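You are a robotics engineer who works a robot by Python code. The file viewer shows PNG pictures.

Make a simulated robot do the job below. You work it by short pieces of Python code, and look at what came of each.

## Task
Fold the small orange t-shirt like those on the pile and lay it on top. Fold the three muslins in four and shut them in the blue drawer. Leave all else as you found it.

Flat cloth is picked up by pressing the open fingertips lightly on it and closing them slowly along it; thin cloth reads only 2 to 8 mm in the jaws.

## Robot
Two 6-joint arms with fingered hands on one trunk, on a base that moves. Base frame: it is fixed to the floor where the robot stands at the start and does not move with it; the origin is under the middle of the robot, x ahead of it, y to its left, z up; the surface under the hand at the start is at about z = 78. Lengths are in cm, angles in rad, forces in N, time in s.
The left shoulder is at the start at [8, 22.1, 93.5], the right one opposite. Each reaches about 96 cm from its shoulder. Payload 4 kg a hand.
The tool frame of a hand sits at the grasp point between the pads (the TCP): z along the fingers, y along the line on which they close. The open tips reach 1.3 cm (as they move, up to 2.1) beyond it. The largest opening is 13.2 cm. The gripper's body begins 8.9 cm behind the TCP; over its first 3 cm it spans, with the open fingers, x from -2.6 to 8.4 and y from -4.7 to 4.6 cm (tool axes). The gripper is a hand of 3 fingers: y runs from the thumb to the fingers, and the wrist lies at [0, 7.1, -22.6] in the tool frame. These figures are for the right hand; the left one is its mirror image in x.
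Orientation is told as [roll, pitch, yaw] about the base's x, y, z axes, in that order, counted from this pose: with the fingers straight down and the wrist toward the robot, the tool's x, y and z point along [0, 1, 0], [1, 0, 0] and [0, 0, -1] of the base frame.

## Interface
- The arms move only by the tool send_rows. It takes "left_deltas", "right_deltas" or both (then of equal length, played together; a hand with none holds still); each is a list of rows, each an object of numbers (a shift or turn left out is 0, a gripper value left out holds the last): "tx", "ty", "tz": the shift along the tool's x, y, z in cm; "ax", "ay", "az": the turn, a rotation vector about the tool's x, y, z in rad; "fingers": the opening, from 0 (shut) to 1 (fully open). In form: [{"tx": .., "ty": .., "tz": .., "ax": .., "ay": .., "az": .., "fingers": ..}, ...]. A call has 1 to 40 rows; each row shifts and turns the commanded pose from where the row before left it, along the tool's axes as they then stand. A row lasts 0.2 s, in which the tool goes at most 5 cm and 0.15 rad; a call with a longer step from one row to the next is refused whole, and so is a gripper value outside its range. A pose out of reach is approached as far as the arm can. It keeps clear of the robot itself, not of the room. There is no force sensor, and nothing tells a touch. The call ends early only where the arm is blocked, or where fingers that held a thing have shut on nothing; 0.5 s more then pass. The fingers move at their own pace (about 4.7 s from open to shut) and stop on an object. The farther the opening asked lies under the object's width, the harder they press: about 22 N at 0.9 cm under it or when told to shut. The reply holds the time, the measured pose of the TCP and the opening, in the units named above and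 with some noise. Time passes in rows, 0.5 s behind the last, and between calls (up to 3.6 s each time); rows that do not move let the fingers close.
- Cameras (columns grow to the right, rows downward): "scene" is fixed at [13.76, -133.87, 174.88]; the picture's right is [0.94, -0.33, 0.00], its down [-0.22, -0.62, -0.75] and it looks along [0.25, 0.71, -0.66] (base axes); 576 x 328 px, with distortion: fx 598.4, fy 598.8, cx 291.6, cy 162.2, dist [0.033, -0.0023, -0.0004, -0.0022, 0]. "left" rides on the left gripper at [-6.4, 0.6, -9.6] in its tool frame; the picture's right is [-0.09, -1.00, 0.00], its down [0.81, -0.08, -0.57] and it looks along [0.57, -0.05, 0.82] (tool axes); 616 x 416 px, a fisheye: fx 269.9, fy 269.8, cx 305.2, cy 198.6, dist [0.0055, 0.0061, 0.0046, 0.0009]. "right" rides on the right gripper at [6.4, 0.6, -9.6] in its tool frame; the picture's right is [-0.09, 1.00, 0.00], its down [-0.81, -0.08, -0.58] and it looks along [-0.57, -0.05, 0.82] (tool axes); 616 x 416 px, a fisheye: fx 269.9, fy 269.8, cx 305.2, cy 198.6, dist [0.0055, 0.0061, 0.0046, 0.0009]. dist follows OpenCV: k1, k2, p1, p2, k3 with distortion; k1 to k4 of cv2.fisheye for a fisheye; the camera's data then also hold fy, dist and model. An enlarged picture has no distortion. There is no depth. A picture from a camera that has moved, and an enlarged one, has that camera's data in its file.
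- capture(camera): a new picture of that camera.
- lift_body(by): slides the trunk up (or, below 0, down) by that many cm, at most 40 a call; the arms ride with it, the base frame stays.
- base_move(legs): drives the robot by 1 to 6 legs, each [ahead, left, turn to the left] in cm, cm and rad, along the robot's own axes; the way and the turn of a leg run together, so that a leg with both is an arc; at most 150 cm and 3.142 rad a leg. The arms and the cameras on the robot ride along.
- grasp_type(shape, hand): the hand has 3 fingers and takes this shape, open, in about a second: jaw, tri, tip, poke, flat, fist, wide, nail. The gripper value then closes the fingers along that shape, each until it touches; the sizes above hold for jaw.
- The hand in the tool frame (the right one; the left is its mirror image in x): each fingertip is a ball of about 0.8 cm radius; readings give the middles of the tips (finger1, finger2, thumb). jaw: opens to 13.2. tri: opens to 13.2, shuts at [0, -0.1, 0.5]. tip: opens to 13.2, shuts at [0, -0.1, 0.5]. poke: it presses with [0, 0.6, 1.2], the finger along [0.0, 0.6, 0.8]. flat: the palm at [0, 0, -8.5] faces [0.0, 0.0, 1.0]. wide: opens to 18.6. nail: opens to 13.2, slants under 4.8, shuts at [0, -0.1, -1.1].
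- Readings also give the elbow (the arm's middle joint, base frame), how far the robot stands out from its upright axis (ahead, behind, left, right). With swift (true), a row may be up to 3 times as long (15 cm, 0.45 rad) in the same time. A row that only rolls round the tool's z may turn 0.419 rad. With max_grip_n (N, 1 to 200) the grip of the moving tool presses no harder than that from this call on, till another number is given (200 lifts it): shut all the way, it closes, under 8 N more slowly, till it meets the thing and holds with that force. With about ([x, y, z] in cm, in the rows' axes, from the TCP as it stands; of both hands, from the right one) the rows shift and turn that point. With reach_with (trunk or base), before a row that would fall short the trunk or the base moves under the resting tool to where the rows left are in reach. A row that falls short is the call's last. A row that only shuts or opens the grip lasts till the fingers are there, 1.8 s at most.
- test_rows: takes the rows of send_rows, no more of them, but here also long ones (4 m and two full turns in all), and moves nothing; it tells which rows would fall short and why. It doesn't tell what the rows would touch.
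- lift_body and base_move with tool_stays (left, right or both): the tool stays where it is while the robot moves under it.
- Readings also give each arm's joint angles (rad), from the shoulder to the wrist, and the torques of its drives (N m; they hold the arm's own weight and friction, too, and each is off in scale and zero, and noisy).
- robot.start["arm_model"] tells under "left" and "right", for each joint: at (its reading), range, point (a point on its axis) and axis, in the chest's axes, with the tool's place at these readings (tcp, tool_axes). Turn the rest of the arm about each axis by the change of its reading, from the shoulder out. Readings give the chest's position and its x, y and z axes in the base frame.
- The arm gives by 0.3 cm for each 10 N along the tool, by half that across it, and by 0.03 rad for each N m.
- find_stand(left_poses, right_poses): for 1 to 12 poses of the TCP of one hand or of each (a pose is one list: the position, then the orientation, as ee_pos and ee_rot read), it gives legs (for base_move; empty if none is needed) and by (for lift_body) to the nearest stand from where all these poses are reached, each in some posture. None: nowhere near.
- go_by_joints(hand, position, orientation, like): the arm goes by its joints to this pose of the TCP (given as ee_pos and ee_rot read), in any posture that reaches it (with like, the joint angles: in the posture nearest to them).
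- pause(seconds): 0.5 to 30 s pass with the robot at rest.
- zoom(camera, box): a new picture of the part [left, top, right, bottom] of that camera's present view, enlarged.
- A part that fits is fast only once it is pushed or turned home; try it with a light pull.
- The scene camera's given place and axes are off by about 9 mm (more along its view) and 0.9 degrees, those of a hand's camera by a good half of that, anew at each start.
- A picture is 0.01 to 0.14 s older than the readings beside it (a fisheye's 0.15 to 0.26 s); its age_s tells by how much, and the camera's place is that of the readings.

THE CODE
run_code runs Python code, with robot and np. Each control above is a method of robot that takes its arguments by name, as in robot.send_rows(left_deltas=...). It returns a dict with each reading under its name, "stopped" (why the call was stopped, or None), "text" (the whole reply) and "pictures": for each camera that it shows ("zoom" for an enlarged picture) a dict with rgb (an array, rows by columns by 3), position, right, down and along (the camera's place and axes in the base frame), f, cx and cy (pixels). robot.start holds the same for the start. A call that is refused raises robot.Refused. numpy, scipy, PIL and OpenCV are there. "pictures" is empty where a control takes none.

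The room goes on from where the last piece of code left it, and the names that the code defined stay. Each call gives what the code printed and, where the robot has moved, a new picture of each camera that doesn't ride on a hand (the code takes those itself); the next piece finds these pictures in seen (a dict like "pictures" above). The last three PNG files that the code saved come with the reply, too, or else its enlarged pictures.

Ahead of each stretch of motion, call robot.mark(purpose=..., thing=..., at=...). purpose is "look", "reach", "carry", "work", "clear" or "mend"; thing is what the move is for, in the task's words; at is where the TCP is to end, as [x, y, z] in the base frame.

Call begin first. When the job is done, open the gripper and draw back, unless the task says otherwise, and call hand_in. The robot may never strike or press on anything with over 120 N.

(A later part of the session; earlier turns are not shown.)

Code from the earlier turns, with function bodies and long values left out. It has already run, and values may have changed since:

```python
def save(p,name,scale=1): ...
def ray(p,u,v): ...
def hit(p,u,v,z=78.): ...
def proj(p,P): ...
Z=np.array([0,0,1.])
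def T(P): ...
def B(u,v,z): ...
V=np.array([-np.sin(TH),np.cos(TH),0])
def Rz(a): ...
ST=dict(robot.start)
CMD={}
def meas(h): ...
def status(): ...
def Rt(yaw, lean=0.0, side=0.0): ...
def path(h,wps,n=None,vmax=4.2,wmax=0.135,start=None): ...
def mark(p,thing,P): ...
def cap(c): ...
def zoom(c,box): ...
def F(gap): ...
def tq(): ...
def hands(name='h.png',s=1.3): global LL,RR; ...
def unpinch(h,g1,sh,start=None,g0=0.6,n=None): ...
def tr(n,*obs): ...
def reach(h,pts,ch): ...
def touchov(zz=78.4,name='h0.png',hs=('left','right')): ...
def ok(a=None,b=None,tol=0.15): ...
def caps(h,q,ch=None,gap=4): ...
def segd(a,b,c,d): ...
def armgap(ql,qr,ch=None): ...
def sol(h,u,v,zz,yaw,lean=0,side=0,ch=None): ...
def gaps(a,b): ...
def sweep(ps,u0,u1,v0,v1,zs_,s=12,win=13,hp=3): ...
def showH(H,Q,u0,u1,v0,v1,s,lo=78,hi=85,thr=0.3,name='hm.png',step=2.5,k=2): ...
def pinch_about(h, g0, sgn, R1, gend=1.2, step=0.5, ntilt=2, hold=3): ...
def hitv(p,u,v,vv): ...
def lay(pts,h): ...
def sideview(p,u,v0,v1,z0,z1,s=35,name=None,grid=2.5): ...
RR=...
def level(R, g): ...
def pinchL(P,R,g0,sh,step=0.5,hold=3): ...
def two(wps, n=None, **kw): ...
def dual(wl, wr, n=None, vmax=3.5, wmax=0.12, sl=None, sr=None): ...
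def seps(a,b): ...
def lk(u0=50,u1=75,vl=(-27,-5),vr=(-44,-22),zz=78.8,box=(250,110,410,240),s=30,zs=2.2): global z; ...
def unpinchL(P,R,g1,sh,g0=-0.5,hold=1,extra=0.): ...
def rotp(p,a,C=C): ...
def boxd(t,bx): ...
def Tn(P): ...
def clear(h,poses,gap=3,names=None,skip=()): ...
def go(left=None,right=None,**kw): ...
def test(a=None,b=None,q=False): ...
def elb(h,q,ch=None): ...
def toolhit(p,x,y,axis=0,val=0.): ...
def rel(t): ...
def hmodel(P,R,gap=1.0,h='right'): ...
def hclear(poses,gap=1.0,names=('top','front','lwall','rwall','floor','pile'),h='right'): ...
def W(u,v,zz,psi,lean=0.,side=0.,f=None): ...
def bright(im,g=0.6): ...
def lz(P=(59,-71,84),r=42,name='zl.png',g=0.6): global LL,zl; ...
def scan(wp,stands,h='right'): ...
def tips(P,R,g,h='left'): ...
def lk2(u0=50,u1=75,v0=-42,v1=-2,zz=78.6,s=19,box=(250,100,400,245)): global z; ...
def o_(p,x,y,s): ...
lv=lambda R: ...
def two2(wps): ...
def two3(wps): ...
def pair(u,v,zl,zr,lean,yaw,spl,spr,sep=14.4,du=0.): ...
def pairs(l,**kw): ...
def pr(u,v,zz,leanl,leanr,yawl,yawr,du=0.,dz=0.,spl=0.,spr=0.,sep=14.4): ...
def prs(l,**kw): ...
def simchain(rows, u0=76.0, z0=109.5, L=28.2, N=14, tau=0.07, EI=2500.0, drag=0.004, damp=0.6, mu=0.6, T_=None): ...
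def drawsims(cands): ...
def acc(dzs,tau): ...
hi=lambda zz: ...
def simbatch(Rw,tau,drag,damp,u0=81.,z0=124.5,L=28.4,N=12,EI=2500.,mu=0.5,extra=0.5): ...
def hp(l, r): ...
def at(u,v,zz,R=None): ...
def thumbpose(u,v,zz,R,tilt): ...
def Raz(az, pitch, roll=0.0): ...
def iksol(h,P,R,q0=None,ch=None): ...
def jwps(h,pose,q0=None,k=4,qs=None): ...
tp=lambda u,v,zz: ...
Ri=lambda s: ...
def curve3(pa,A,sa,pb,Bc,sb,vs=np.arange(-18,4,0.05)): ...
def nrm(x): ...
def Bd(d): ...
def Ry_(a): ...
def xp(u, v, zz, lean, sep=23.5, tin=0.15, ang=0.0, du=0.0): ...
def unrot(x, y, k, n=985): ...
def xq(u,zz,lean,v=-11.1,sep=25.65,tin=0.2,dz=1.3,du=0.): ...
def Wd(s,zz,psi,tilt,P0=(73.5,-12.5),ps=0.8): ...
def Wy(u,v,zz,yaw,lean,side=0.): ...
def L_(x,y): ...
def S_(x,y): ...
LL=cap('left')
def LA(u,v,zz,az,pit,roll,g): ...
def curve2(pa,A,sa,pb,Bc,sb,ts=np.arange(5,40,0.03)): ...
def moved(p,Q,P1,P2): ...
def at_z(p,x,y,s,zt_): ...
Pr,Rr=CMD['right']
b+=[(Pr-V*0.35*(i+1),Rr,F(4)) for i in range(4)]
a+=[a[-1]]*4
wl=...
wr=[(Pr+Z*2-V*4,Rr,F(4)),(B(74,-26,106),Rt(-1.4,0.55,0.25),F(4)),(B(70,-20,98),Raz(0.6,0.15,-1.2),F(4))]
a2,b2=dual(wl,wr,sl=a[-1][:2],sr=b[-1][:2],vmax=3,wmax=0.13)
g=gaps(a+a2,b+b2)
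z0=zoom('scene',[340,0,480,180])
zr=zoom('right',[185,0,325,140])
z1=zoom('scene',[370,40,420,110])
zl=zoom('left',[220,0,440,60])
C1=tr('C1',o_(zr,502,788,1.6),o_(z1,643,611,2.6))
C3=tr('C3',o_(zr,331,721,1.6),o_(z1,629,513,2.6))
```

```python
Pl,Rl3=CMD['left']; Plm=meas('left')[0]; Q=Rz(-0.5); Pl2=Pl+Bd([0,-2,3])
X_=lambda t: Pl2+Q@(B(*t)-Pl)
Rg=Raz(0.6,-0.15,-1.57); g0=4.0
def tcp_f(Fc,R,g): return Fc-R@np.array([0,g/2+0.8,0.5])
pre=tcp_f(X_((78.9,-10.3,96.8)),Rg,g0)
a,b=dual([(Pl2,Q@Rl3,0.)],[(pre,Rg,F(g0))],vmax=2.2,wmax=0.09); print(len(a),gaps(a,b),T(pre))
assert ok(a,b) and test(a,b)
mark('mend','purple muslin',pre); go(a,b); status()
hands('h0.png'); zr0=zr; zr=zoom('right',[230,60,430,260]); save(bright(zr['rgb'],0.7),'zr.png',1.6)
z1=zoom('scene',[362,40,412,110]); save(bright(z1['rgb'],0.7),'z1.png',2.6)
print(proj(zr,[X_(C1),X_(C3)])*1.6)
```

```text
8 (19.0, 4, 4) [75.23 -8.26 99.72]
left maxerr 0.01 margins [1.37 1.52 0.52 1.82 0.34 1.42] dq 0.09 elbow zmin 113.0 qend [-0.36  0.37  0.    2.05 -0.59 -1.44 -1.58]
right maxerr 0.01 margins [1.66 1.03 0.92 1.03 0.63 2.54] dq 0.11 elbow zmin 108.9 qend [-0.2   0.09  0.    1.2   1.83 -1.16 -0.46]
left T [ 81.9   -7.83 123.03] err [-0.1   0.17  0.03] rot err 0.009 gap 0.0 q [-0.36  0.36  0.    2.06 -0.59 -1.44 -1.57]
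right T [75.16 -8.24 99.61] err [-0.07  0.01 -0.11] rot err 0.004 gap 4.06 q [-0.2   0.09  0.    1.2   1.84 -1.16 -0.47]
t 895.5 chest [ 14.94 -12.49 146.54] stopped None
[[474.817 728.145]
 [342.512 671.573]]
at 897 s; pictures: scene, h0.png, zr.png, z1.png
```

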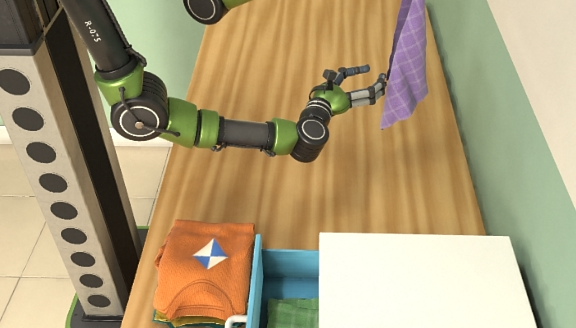

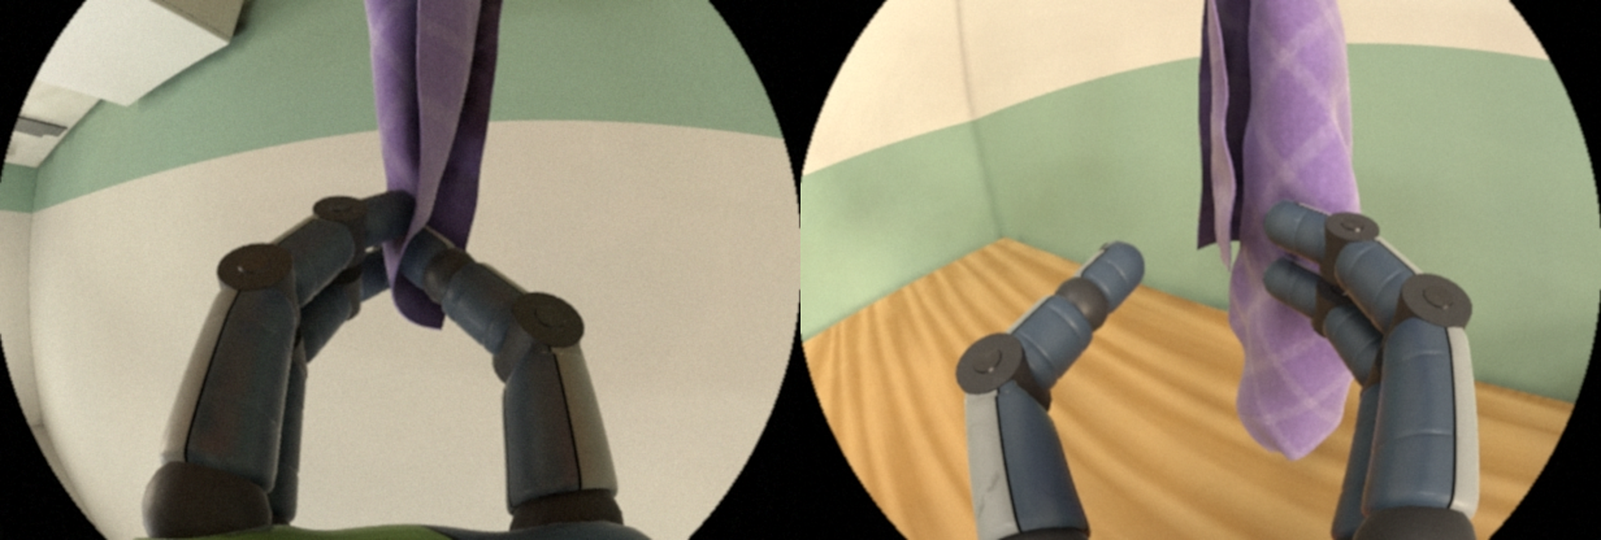

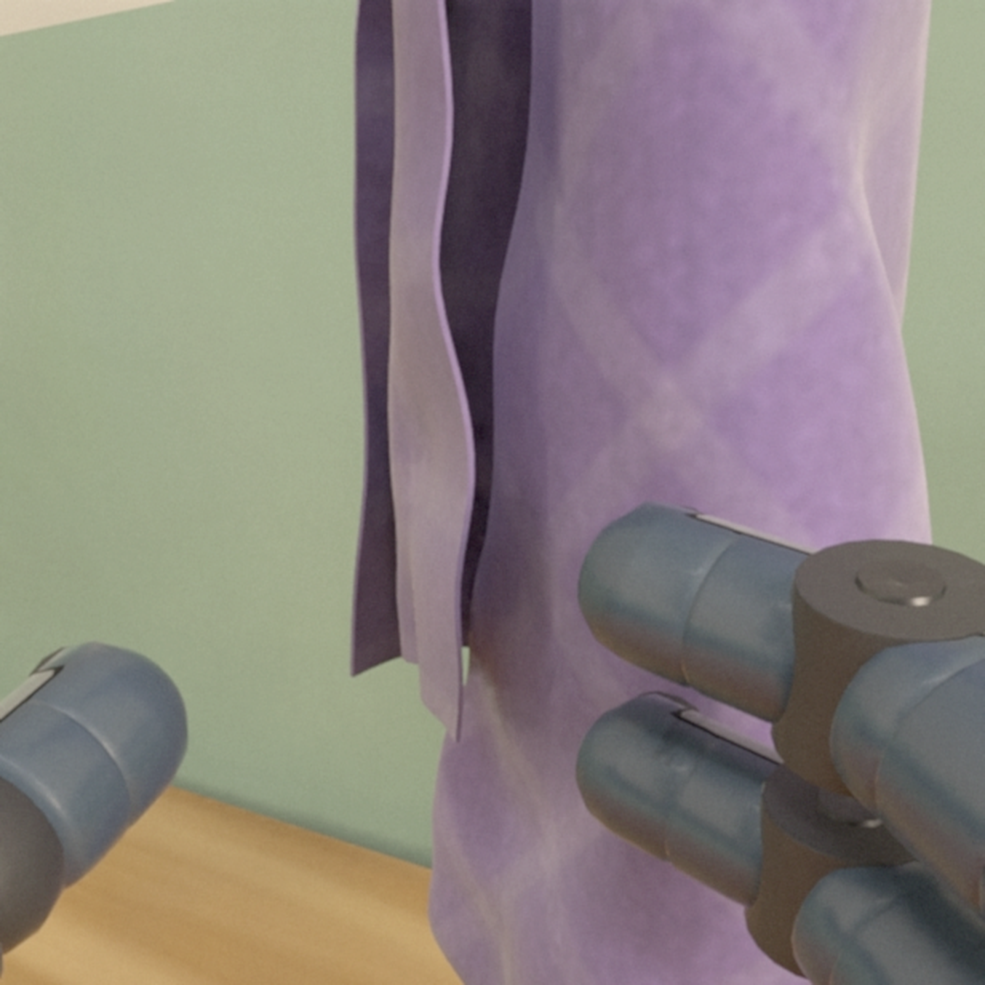

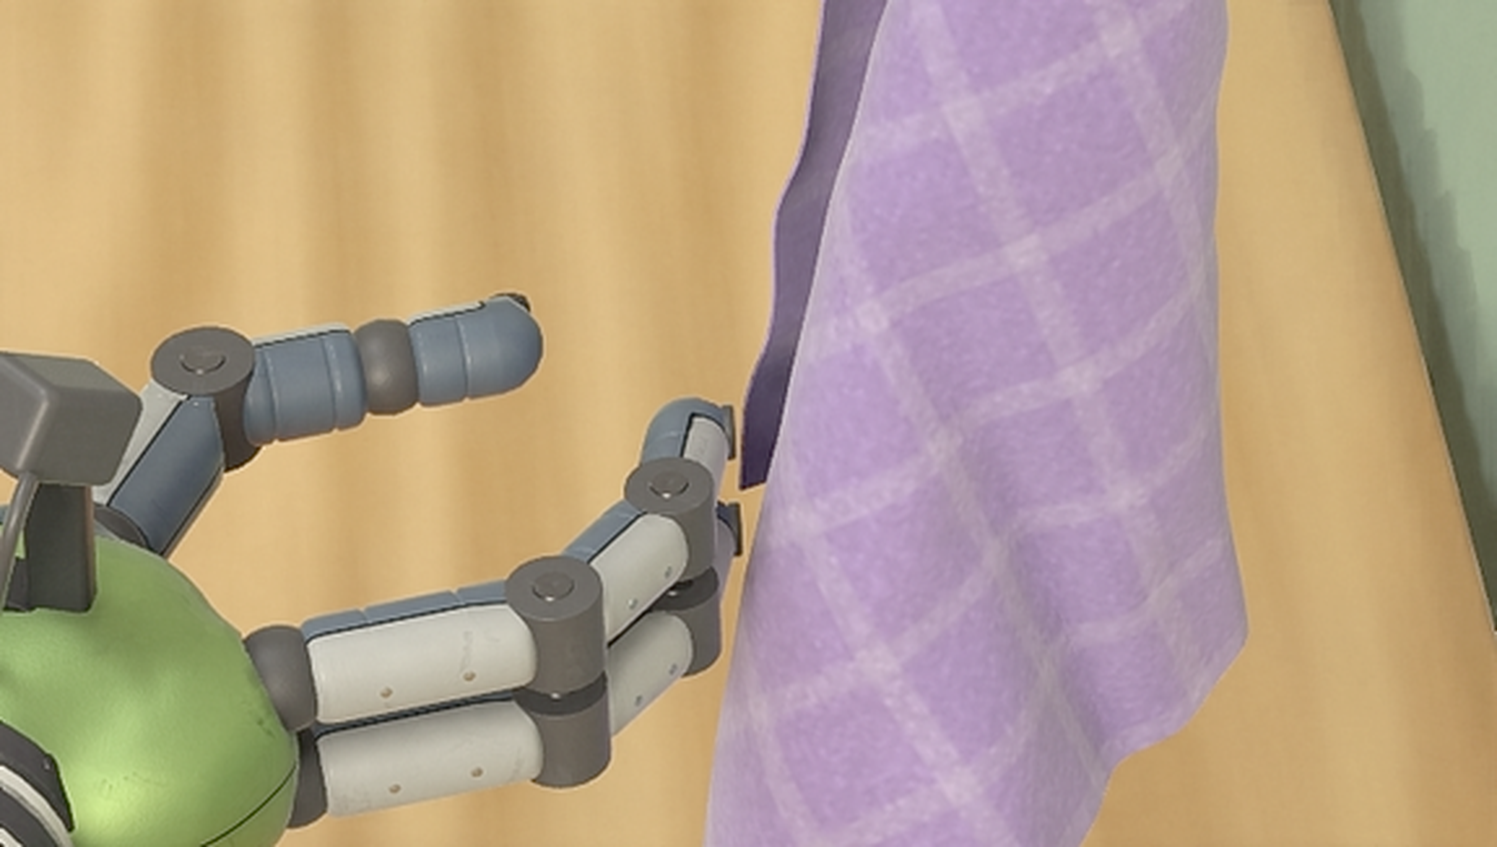

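```python
zo=moved(zr0,Q,Plm,meas('left')[0]); P,R=meas('right')
c1=tr('C1',o_(zr,457,741,1.6),o_(zo,502,788,1.6)); print(np.round(R.T@(B(*c1)-P),2))
c3=tr('C3',o_(zr,353,676,1.6),o_(zo,331,721,1.6)); print(np.round(R.T@(B(*c3)-P),2))
Eh=curve2(zr,[(461,620),(472,480),(455,370),(438,270)],1.6,zo,[(502,788),(515,700),(535,610),(546,520),(545,400),(568,290)],1.6)
for X in Eh: print('edge',np.round(R.T@(X-P),2))
for n,p1,p2 in [('o1',(422,703),(438,745)),('x',(668,400),(655,560)),('x2',(548,850),(600,830))]:
    c=tr(n,o_(zr,*p1,1.6),o_(zo,*p2,1.6)); print(np.round(R.T@(B(*c)-P),2))
```

```text
C1 [77.88 -7.52 97.93] [0.03 0.03]
[-2.06  0.94  2.37]
C3 [81.85 -2.89 96.18] [0.02 0.02]
[-4.7  -0.63  7.92]
(461, 620) [78.23 -7.47 99.42] [515. 698.] 0.5
(472, 480) [ 78.58  -7.52 101.1 ] [538. 588.] 0.7
(455, 370) [ 78.23  -7.58 102.46] [546. 503.] 0.8
(438, 270) [ 78.22  -7.44 103.51] [545. 422.] 0.4
edge [-0.64  1.1   2.91]
edge [0.98 1.33 3.42]
edge [2.37 1.18 3.31]
edge [3.4  1.06 3.54]
o1 [79.7  -5.79 97.35] [0.11 0.11]
[-3.02  0.54  4.73]
x [ 81.18  -8.87 101.43] [0.1 0.1]
[1.1  3.91 4.84]
x2 [75.47 -9.89 98.75] [0.29 0.29]
[-0.74  1.54 -0.79]
at 897 s; pictures: none, as the robot has not moved
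```

```python
P,R=CMD['right']; Pm=meas('right')[0]
def at(x,yf,zf,g): return (P+R@np.array([x,yf-(max(g,0)/2+0.8),zf-0.5]),R,F(g) if g>1.3 else 0.)
b=[at(-0.15,2.7,1.3,3.6),at(-0.35,2.45,2.3,3.1),at(-0.55,2.15,3.3,2.6),at(-0.7,1.85,4.2,2.2),at(-0.7,1.6,4.9,1.8),at(-0.7,1.55,5.05,1.2),at(-0.7,1.5,5.05,0.6),at(-0.7,1.5,5.05,0.)]
b+=[(b[-1][0],lv(R),0.)]*2
assert ok(None,b) and test(None,b)
mark('mend','purple muslin',b[-1][0]); go(None,b); status()
hands('h0.png'); zr=zoom('right',[220,100,420,300]); save(bright(zr['rgb'],0.7),'zr.png',1.4)
print(np.linalg.norm(meas('left')[0]-meas('right')[0]))
```

```text
right maxerr 0.02 margins [1.61 1.26 0.98 0.96 0.85 2.47] dq 0.07 elbow zmin 109.7 qend [-0.25  0.21  0.    1.04  1.9  -1.08 -0.53]
left T [ 81.94  -7.82 122.99] err [-0.06  0.18 -0.01] rot err 0.010 gap 0.0 q [-0.36  0.36  0.    2.06 -0.59 -1.44 -1.57]
right T [79.44 -6.2  99.57] err [ 0.01  0.04 -0.14] rot err 0.008 gap 0.0 q [-0.25  0.2   0.    1.05  1.9  -1.08 -0.53]
t 900.7 chest [ 15.   -12.47 146.54] stopped None
23.60862130663288
at 901 s; pictures: scene, h0.png, zr.png
```

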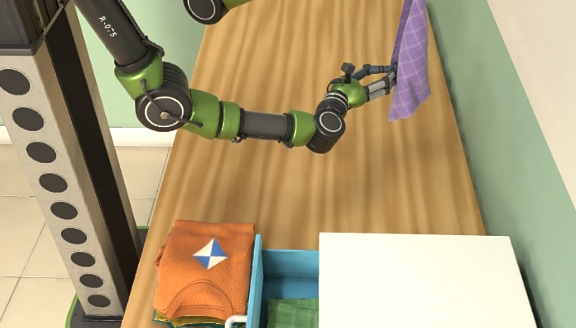

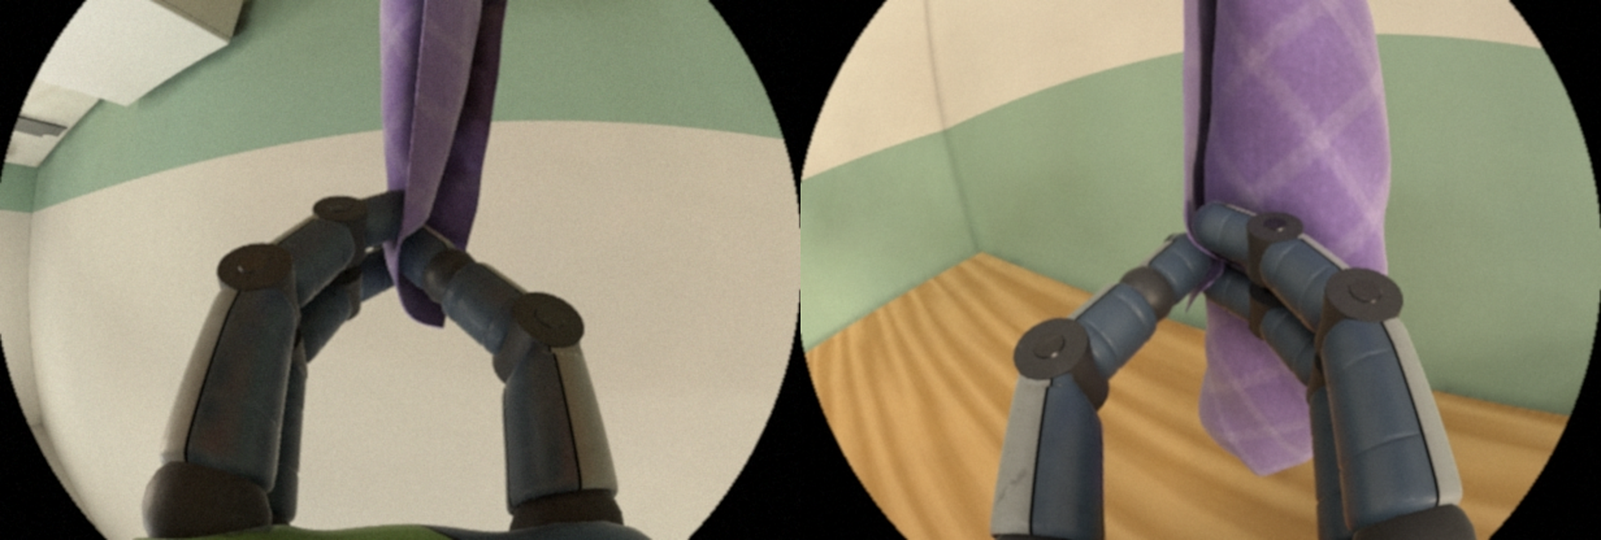

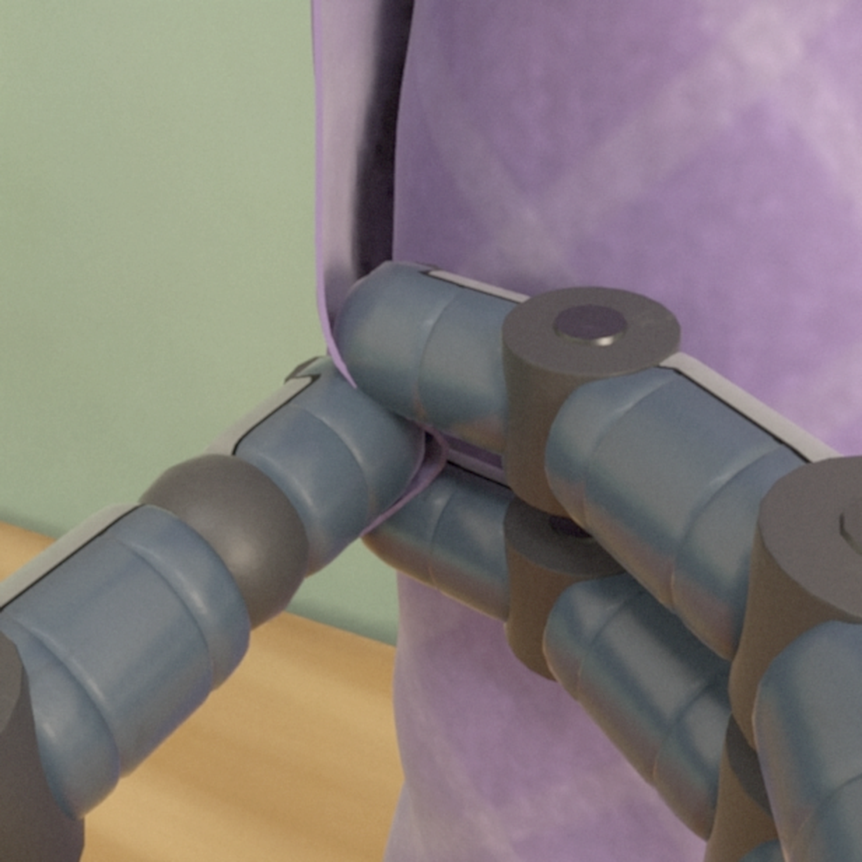

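```python
zr=zoom('right',[275,160,345,230]); save(bright(zr['rgb'],0.7),'zr.png',1.3)
z1=zoom('scene',[372,55,408,90]); save(bright(z1['rgb'],0.7),'z1.png',2.2)
P,R=meas('right')
print(proj(zr,[P+R@np.array(x) for x in [(0.6,0,0.45),(-0.6,0,0.45),(0,0.1,0.45),(0,0.1,0),(0,0.1,-0.5),(0,0.1,-1.0)]])*1.3)
```

```text
[[375.009 312.073]
 [400.344 559.038]
 [413.225 437.215]
 [415.738 504.708]
 [418.726 584.971]
 [421.943 671.402]]
at 902 s; pictures: zr.png, z1.png
```

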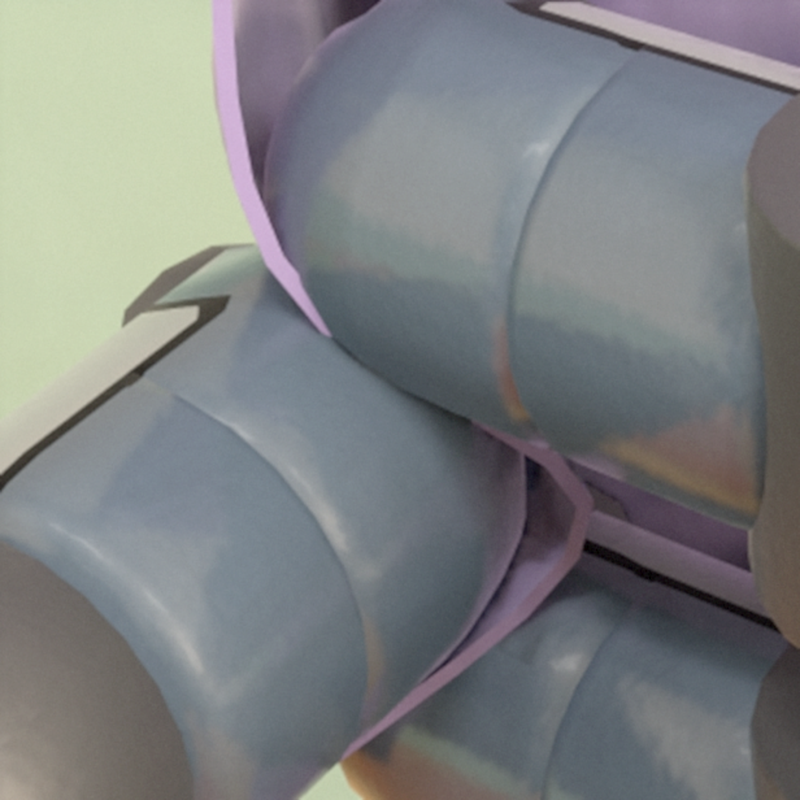

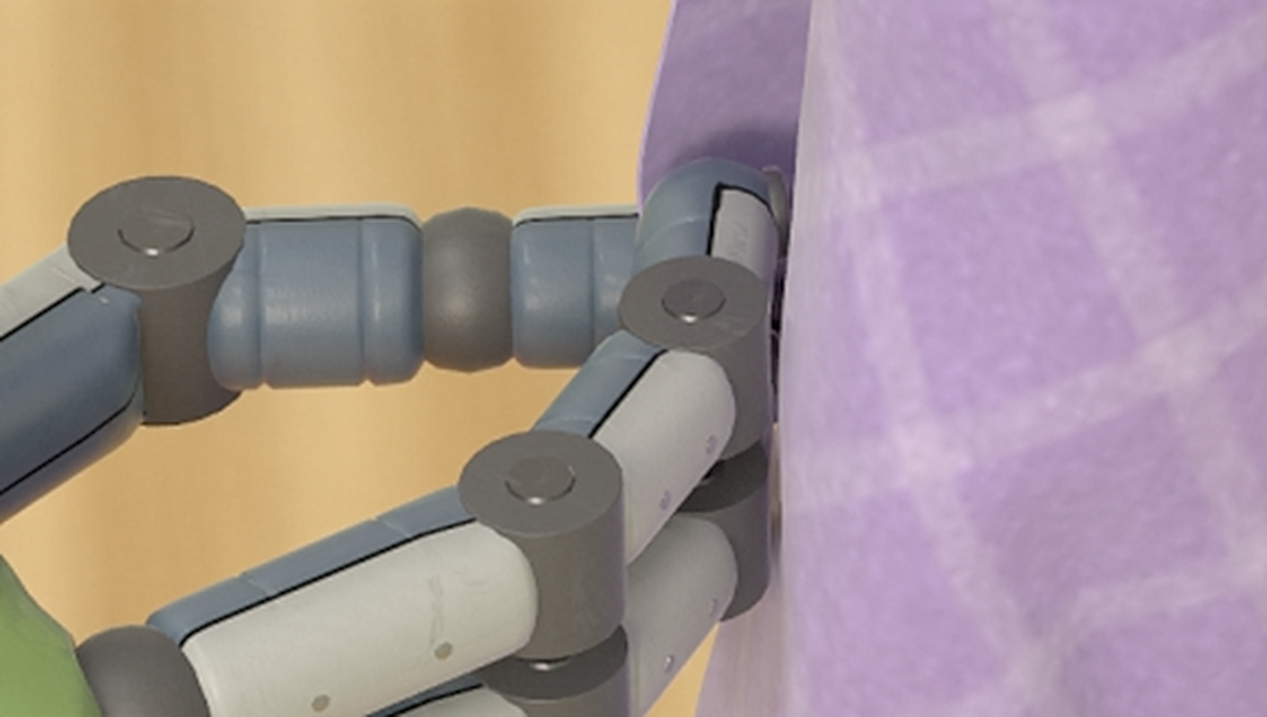

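```python
w=[xp(81,-9,112.5,1.55,23.3,0.3,0.9),xp(80.5,-10.5,113,1.5,23.5,0.22,0.4),xp(80,-11.3,113,1.3,23.6,0.15)]
a,b=prs(w,vmax=3,wmax=0.11); print(len(a),gaps(a,b),seps(a,b))
assert ok(a,b) and test(a,b) and max(seps(a,b))<=23.8
mark('work','purple muslin',b[-1][0]); go(a,b); status()
hands('h0.png'); z1=zoom('scene',[360,0,460,180]); save(z1,'z1.png',2.6)
```

```text
20 (9.3, 4, 4) [23.4, 23.3, 23.1, 23.0, 22.9, 22.8, 22.8, 22.9, 23.1, 23.3, 23.5, 23.5, 23.5, 23.5, 23.5, 23.4, 23.5, 23.5, 23.6, 23.6]
left maxerr 0.00 margins [1.51 1.23 0.43 2.27 0.5  1.45] dq 0.11 elbow zmin 109.4 qend [-0.15  0.07  0.    2.06  0.03 -1.48  0.03]
right maxerr 0.02 margins [1.62 1.11 0.51 0.98 0.53 2.44] dq 0.27 elbow zmin 108.9 qend [-0.21  0.08  0.    2.05 -0.01 -1.48  0.08]
left T [ 79.95   0.62 112.91] err [-0.05  0.12 -0.09] rot err 0.006 gap 0.0 q [-0.15  0.07  0.    2.07  0.02 -1.48  0.03]
right T [ 80.   -23.08 112.89] err [-0.    0.02 -0.11] rot err 0.006 gap 0.0 q [-0.21  0.08  0.    2.06 -0.   -1.47  0.08]
t 906.6 chest [ 14.9  -12.46 146.55] stopped None
at 907 s; pictures: scene, h0.png, z1.png
```

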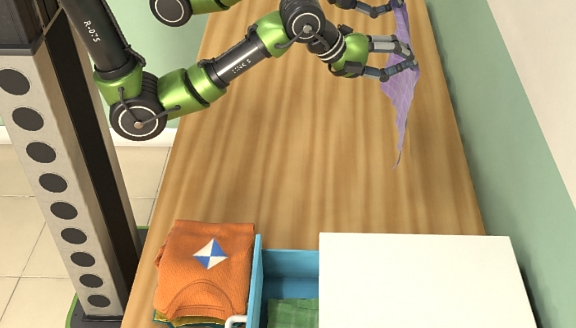

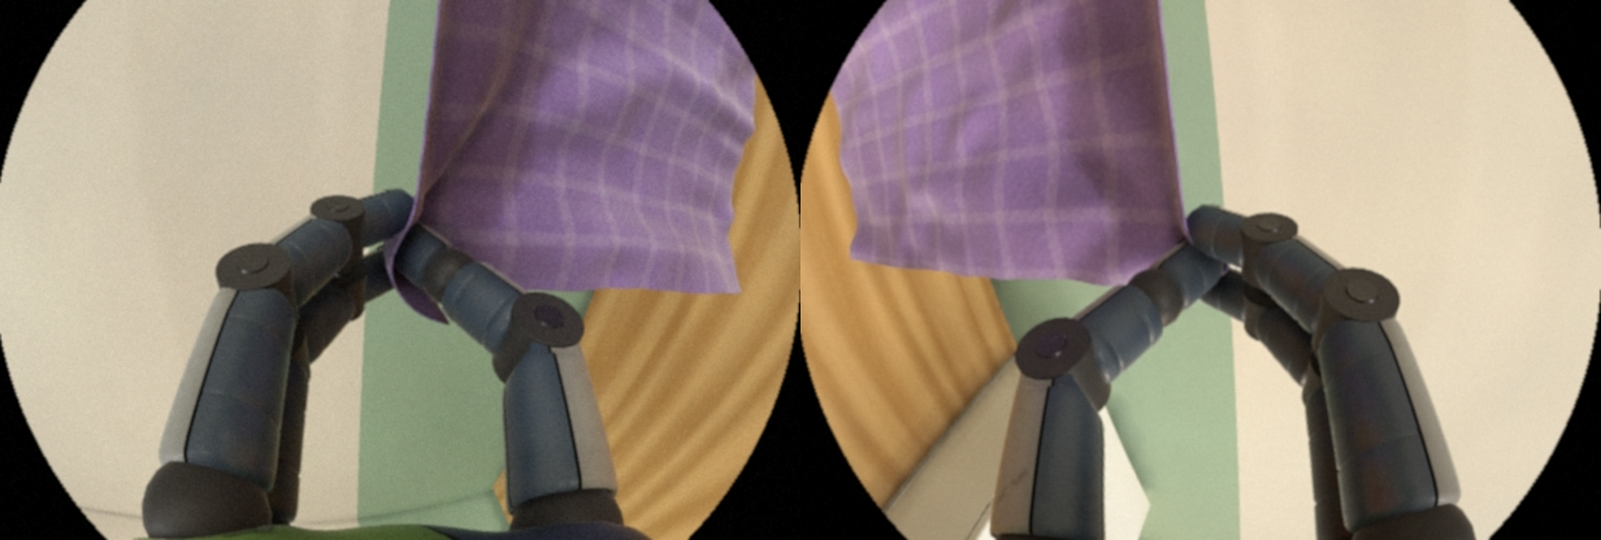

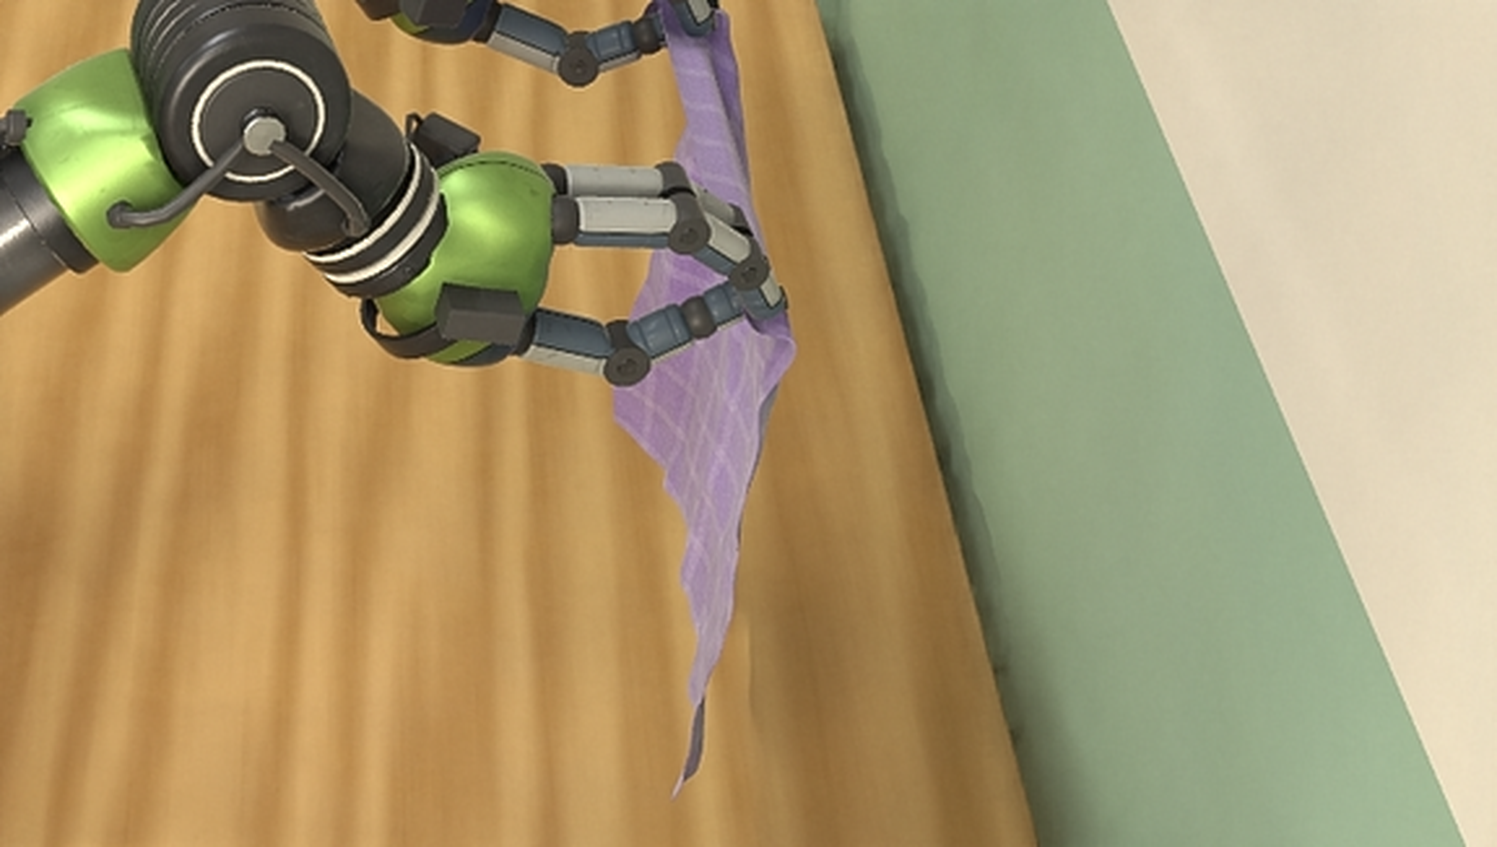

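```python
C3=tr('C3',o_(LL,739,292,1.3),o_(z1,615,417,2.6)); C2=tr('C2',o_(RR,851-801,258,1.3),o_(z1,672,800,2.6)); print(np.linalg.norm(C3-C2))
print({k:ST[k] for k in ST if 'robot' in k or 'stands' in k})
save(cap('scene'),'s.png',2)
zl=zoom('left',[250,130,390,270]); zr=zoom('right',[230,140,370,280]); save(np.hstack([bright(zl['rgb'],.6),bright(zr['rgb'],.6)]),'zl.png',1.2)
```

```text
C3 [78.48  3.85 87.42] [0.6 0.6]
C2 [ 79.89 -23.09  84.73] [0.08 0.08]
27.110658420628592
{'robot x, y, heading': [9.24, -16.94, -0.367], 'stands out': [67.0, 29.0, 30.0, 31.0]}
at 911 s; pictures: s.png, zl.png
```

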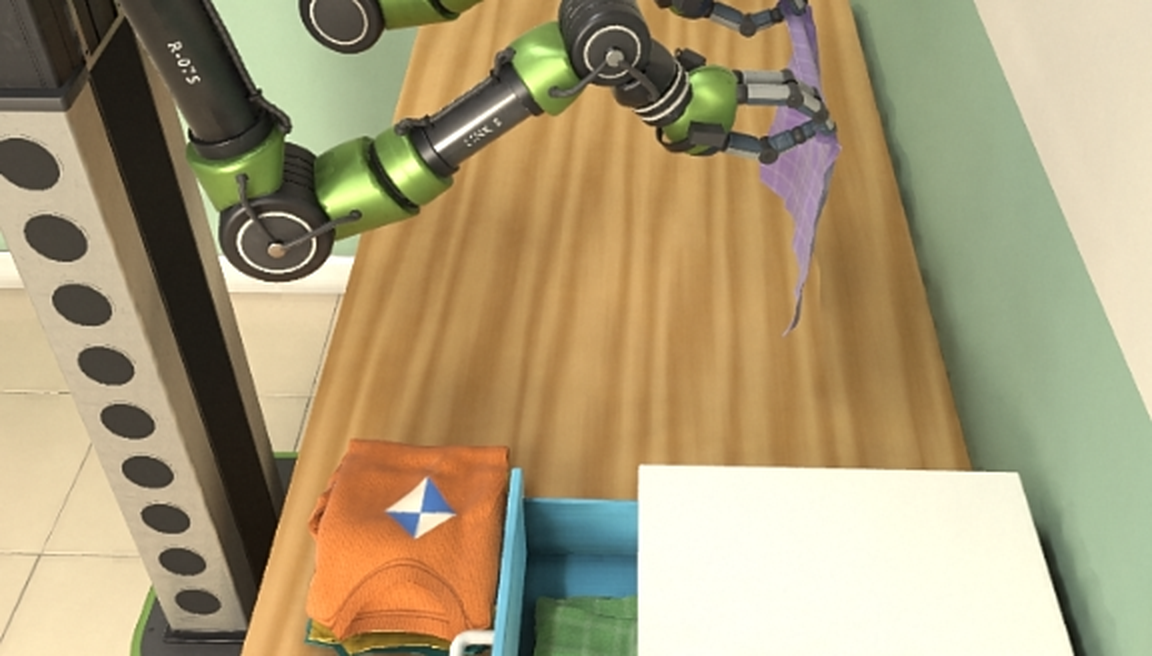

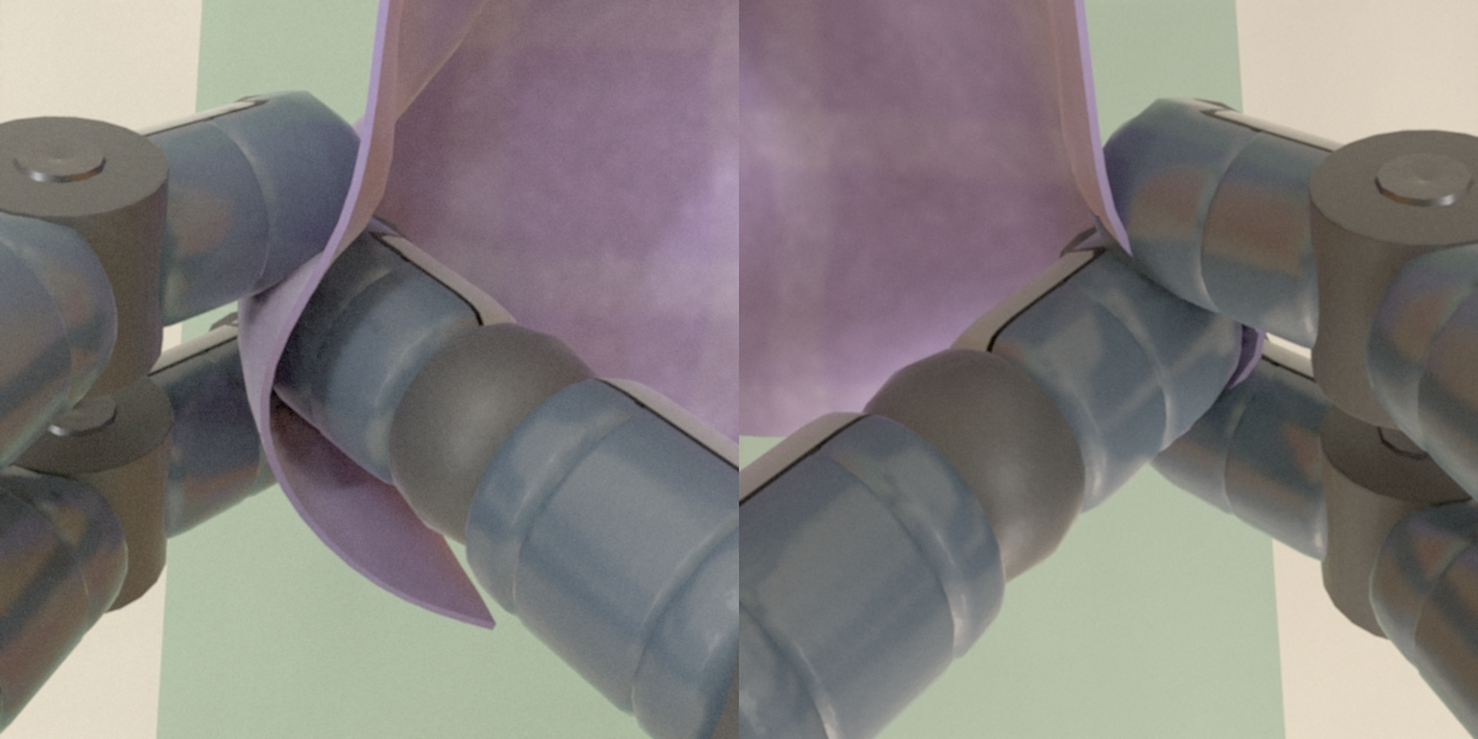

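```python
import inspect
status()
```

```text
left T [ 79.95   0.62 112.91] err [-0.05  0.12 -0.09] rot err 0.006 gap 0.0 q [-0.15  0.07  0.    2.07  0.02 -1.48  0.03]
right T [ 80.   -23.08 112.89] err [-0.    0.02 -0.11] rot err 0.006 gap 0.0 q [-0.21  0.08  0.    2.06 -0.   -1.47  0.08]
t 906.6 chest [ 14.9  -12.46 146.55] stopped None
at 911 s; pictures: none, as the robot has not moved
```

```python
S=cap('scene'); save(S['rgb'],'s.png',2.2)
hands('h0.png')
z=zoom('scene',(270,0,430,170)); save(z,'z0.png',2)
```

```text
at 916 s; pictures: s.png, h0.png, z0.png
```

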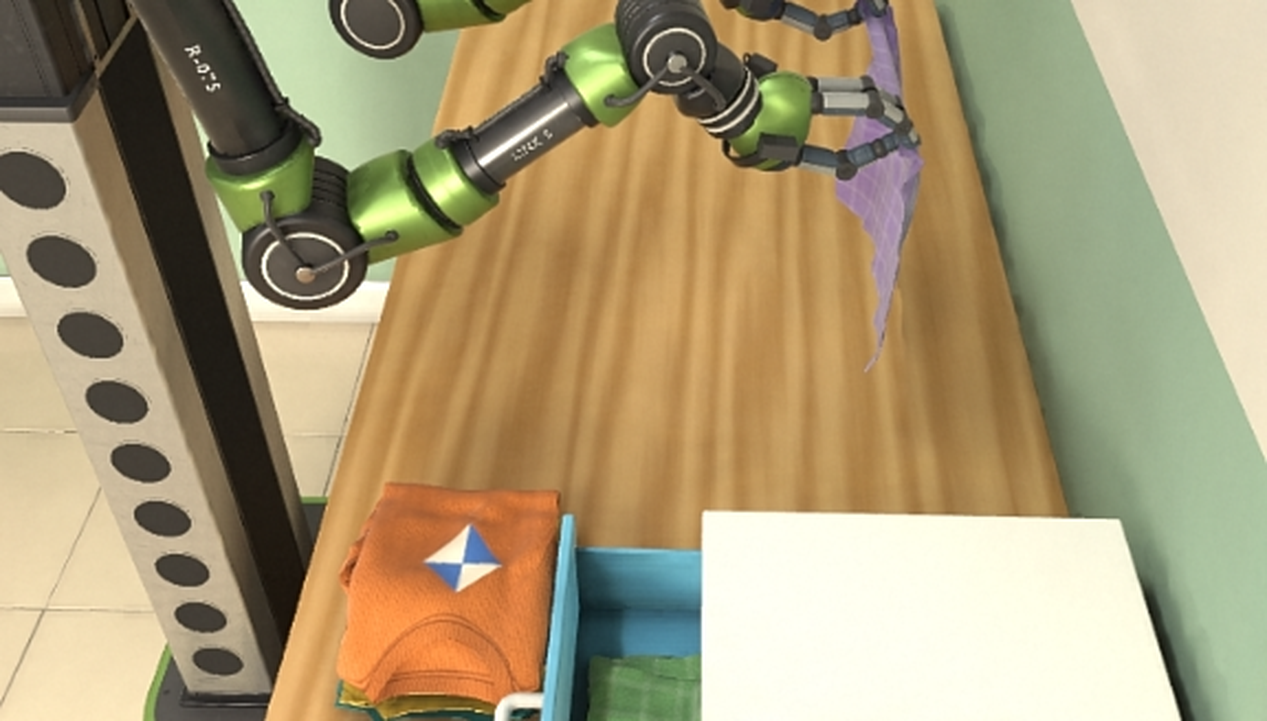

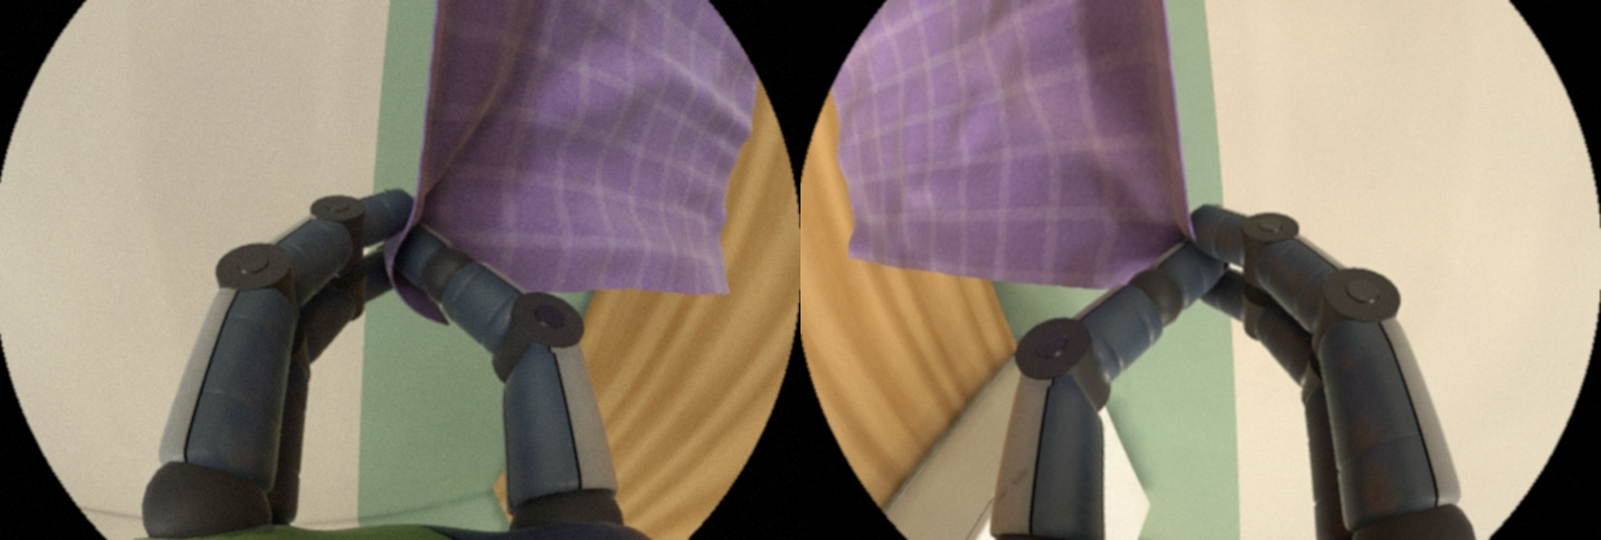

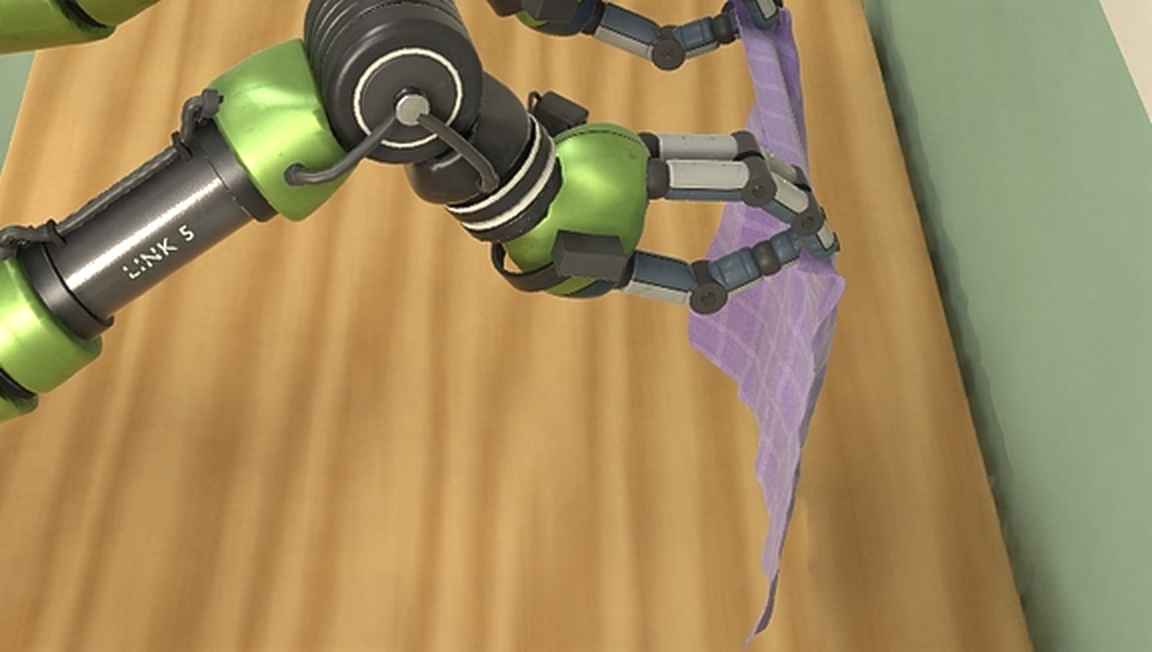

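```python
for k,v in ST.items():
    if k not in('text',): print(k,':',str(v)[:200])
for px in [(0,0),(0,100),(0,150),(0,200),(0,327),(50,150),(100,150)]:
    try: print(px,T(hit(S,px[0],px[1],0.)))
    except Exception as e: print(e); break
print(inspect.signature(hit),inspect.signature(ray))
save(robot.start['pictures']['scene']['rgb'],'s0.png',2.2)
save(np.hstack([robot.start['pictures'][k]['rgb'] for k in ('left','right') if k in robot.start['pictures']]) if 'left' in robot.start['pictures'] else S['rgb'],'s1.png',1.3)
```

```text
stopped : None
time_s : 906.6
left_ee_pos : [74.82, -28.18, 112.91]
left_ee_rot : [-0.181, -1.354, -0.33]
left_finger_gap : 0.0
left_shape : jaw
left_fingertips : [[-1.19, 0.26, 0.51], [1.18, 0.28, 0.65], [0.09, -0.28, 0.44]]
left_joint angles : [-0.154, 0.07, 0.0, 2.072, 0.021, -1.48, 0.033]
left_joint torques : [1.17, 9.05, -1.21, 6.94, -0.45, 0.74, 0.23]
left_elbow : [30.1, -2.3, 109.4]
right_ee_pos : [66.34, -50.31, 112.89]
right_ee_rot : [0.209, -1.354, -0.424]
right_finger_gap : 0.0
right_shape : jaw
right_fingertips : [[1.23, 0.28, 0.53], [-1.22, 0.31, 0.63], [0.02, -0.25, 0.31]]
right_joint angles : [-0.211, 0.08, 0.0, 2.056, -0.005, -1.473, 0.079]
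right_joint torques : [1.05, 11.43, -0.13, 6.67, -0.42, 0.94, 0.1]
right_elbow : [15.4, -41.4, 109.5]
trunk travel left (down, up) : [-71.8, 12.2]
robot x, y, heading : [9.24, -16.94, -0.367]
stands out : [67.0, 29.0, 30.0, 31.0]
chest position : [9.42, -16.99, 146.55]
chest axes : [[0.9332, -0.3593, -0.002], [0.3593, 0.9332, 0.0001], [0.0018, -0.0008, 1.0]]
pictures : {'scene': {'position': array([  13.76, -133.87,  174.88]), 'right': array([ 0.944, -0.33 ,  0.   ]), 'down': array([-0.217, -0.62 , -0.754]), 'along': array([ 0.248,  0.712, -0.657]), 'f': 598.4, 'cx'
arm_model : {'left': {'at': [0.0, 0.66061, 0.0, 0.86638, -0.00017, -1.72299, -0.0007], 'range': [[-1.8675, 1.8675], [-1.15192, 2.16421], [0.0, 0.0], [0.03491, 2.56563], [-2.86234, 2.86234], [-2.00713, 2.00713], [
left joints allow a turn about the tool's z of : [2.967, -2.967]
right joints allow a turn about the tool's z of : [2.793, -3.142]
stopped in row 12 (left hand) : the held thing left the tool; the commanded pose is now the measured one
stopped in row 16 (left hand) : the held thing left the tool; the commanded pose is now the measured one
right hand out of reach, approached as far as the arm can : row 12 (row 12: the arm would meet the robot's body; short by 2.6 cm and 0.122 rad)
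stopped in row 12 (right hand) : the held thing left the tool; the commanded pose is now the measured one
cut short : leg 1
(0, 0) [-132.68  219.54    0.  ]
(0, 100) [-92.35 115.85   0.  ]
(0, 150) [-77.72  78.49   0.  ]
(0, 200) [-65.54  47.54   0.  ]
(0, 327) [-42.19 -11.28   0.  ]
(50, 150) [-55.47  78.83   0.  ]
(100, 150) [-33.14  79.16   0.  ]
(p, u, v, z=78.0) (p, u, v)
at 916 s; pictures: s0.png, s1.png
```

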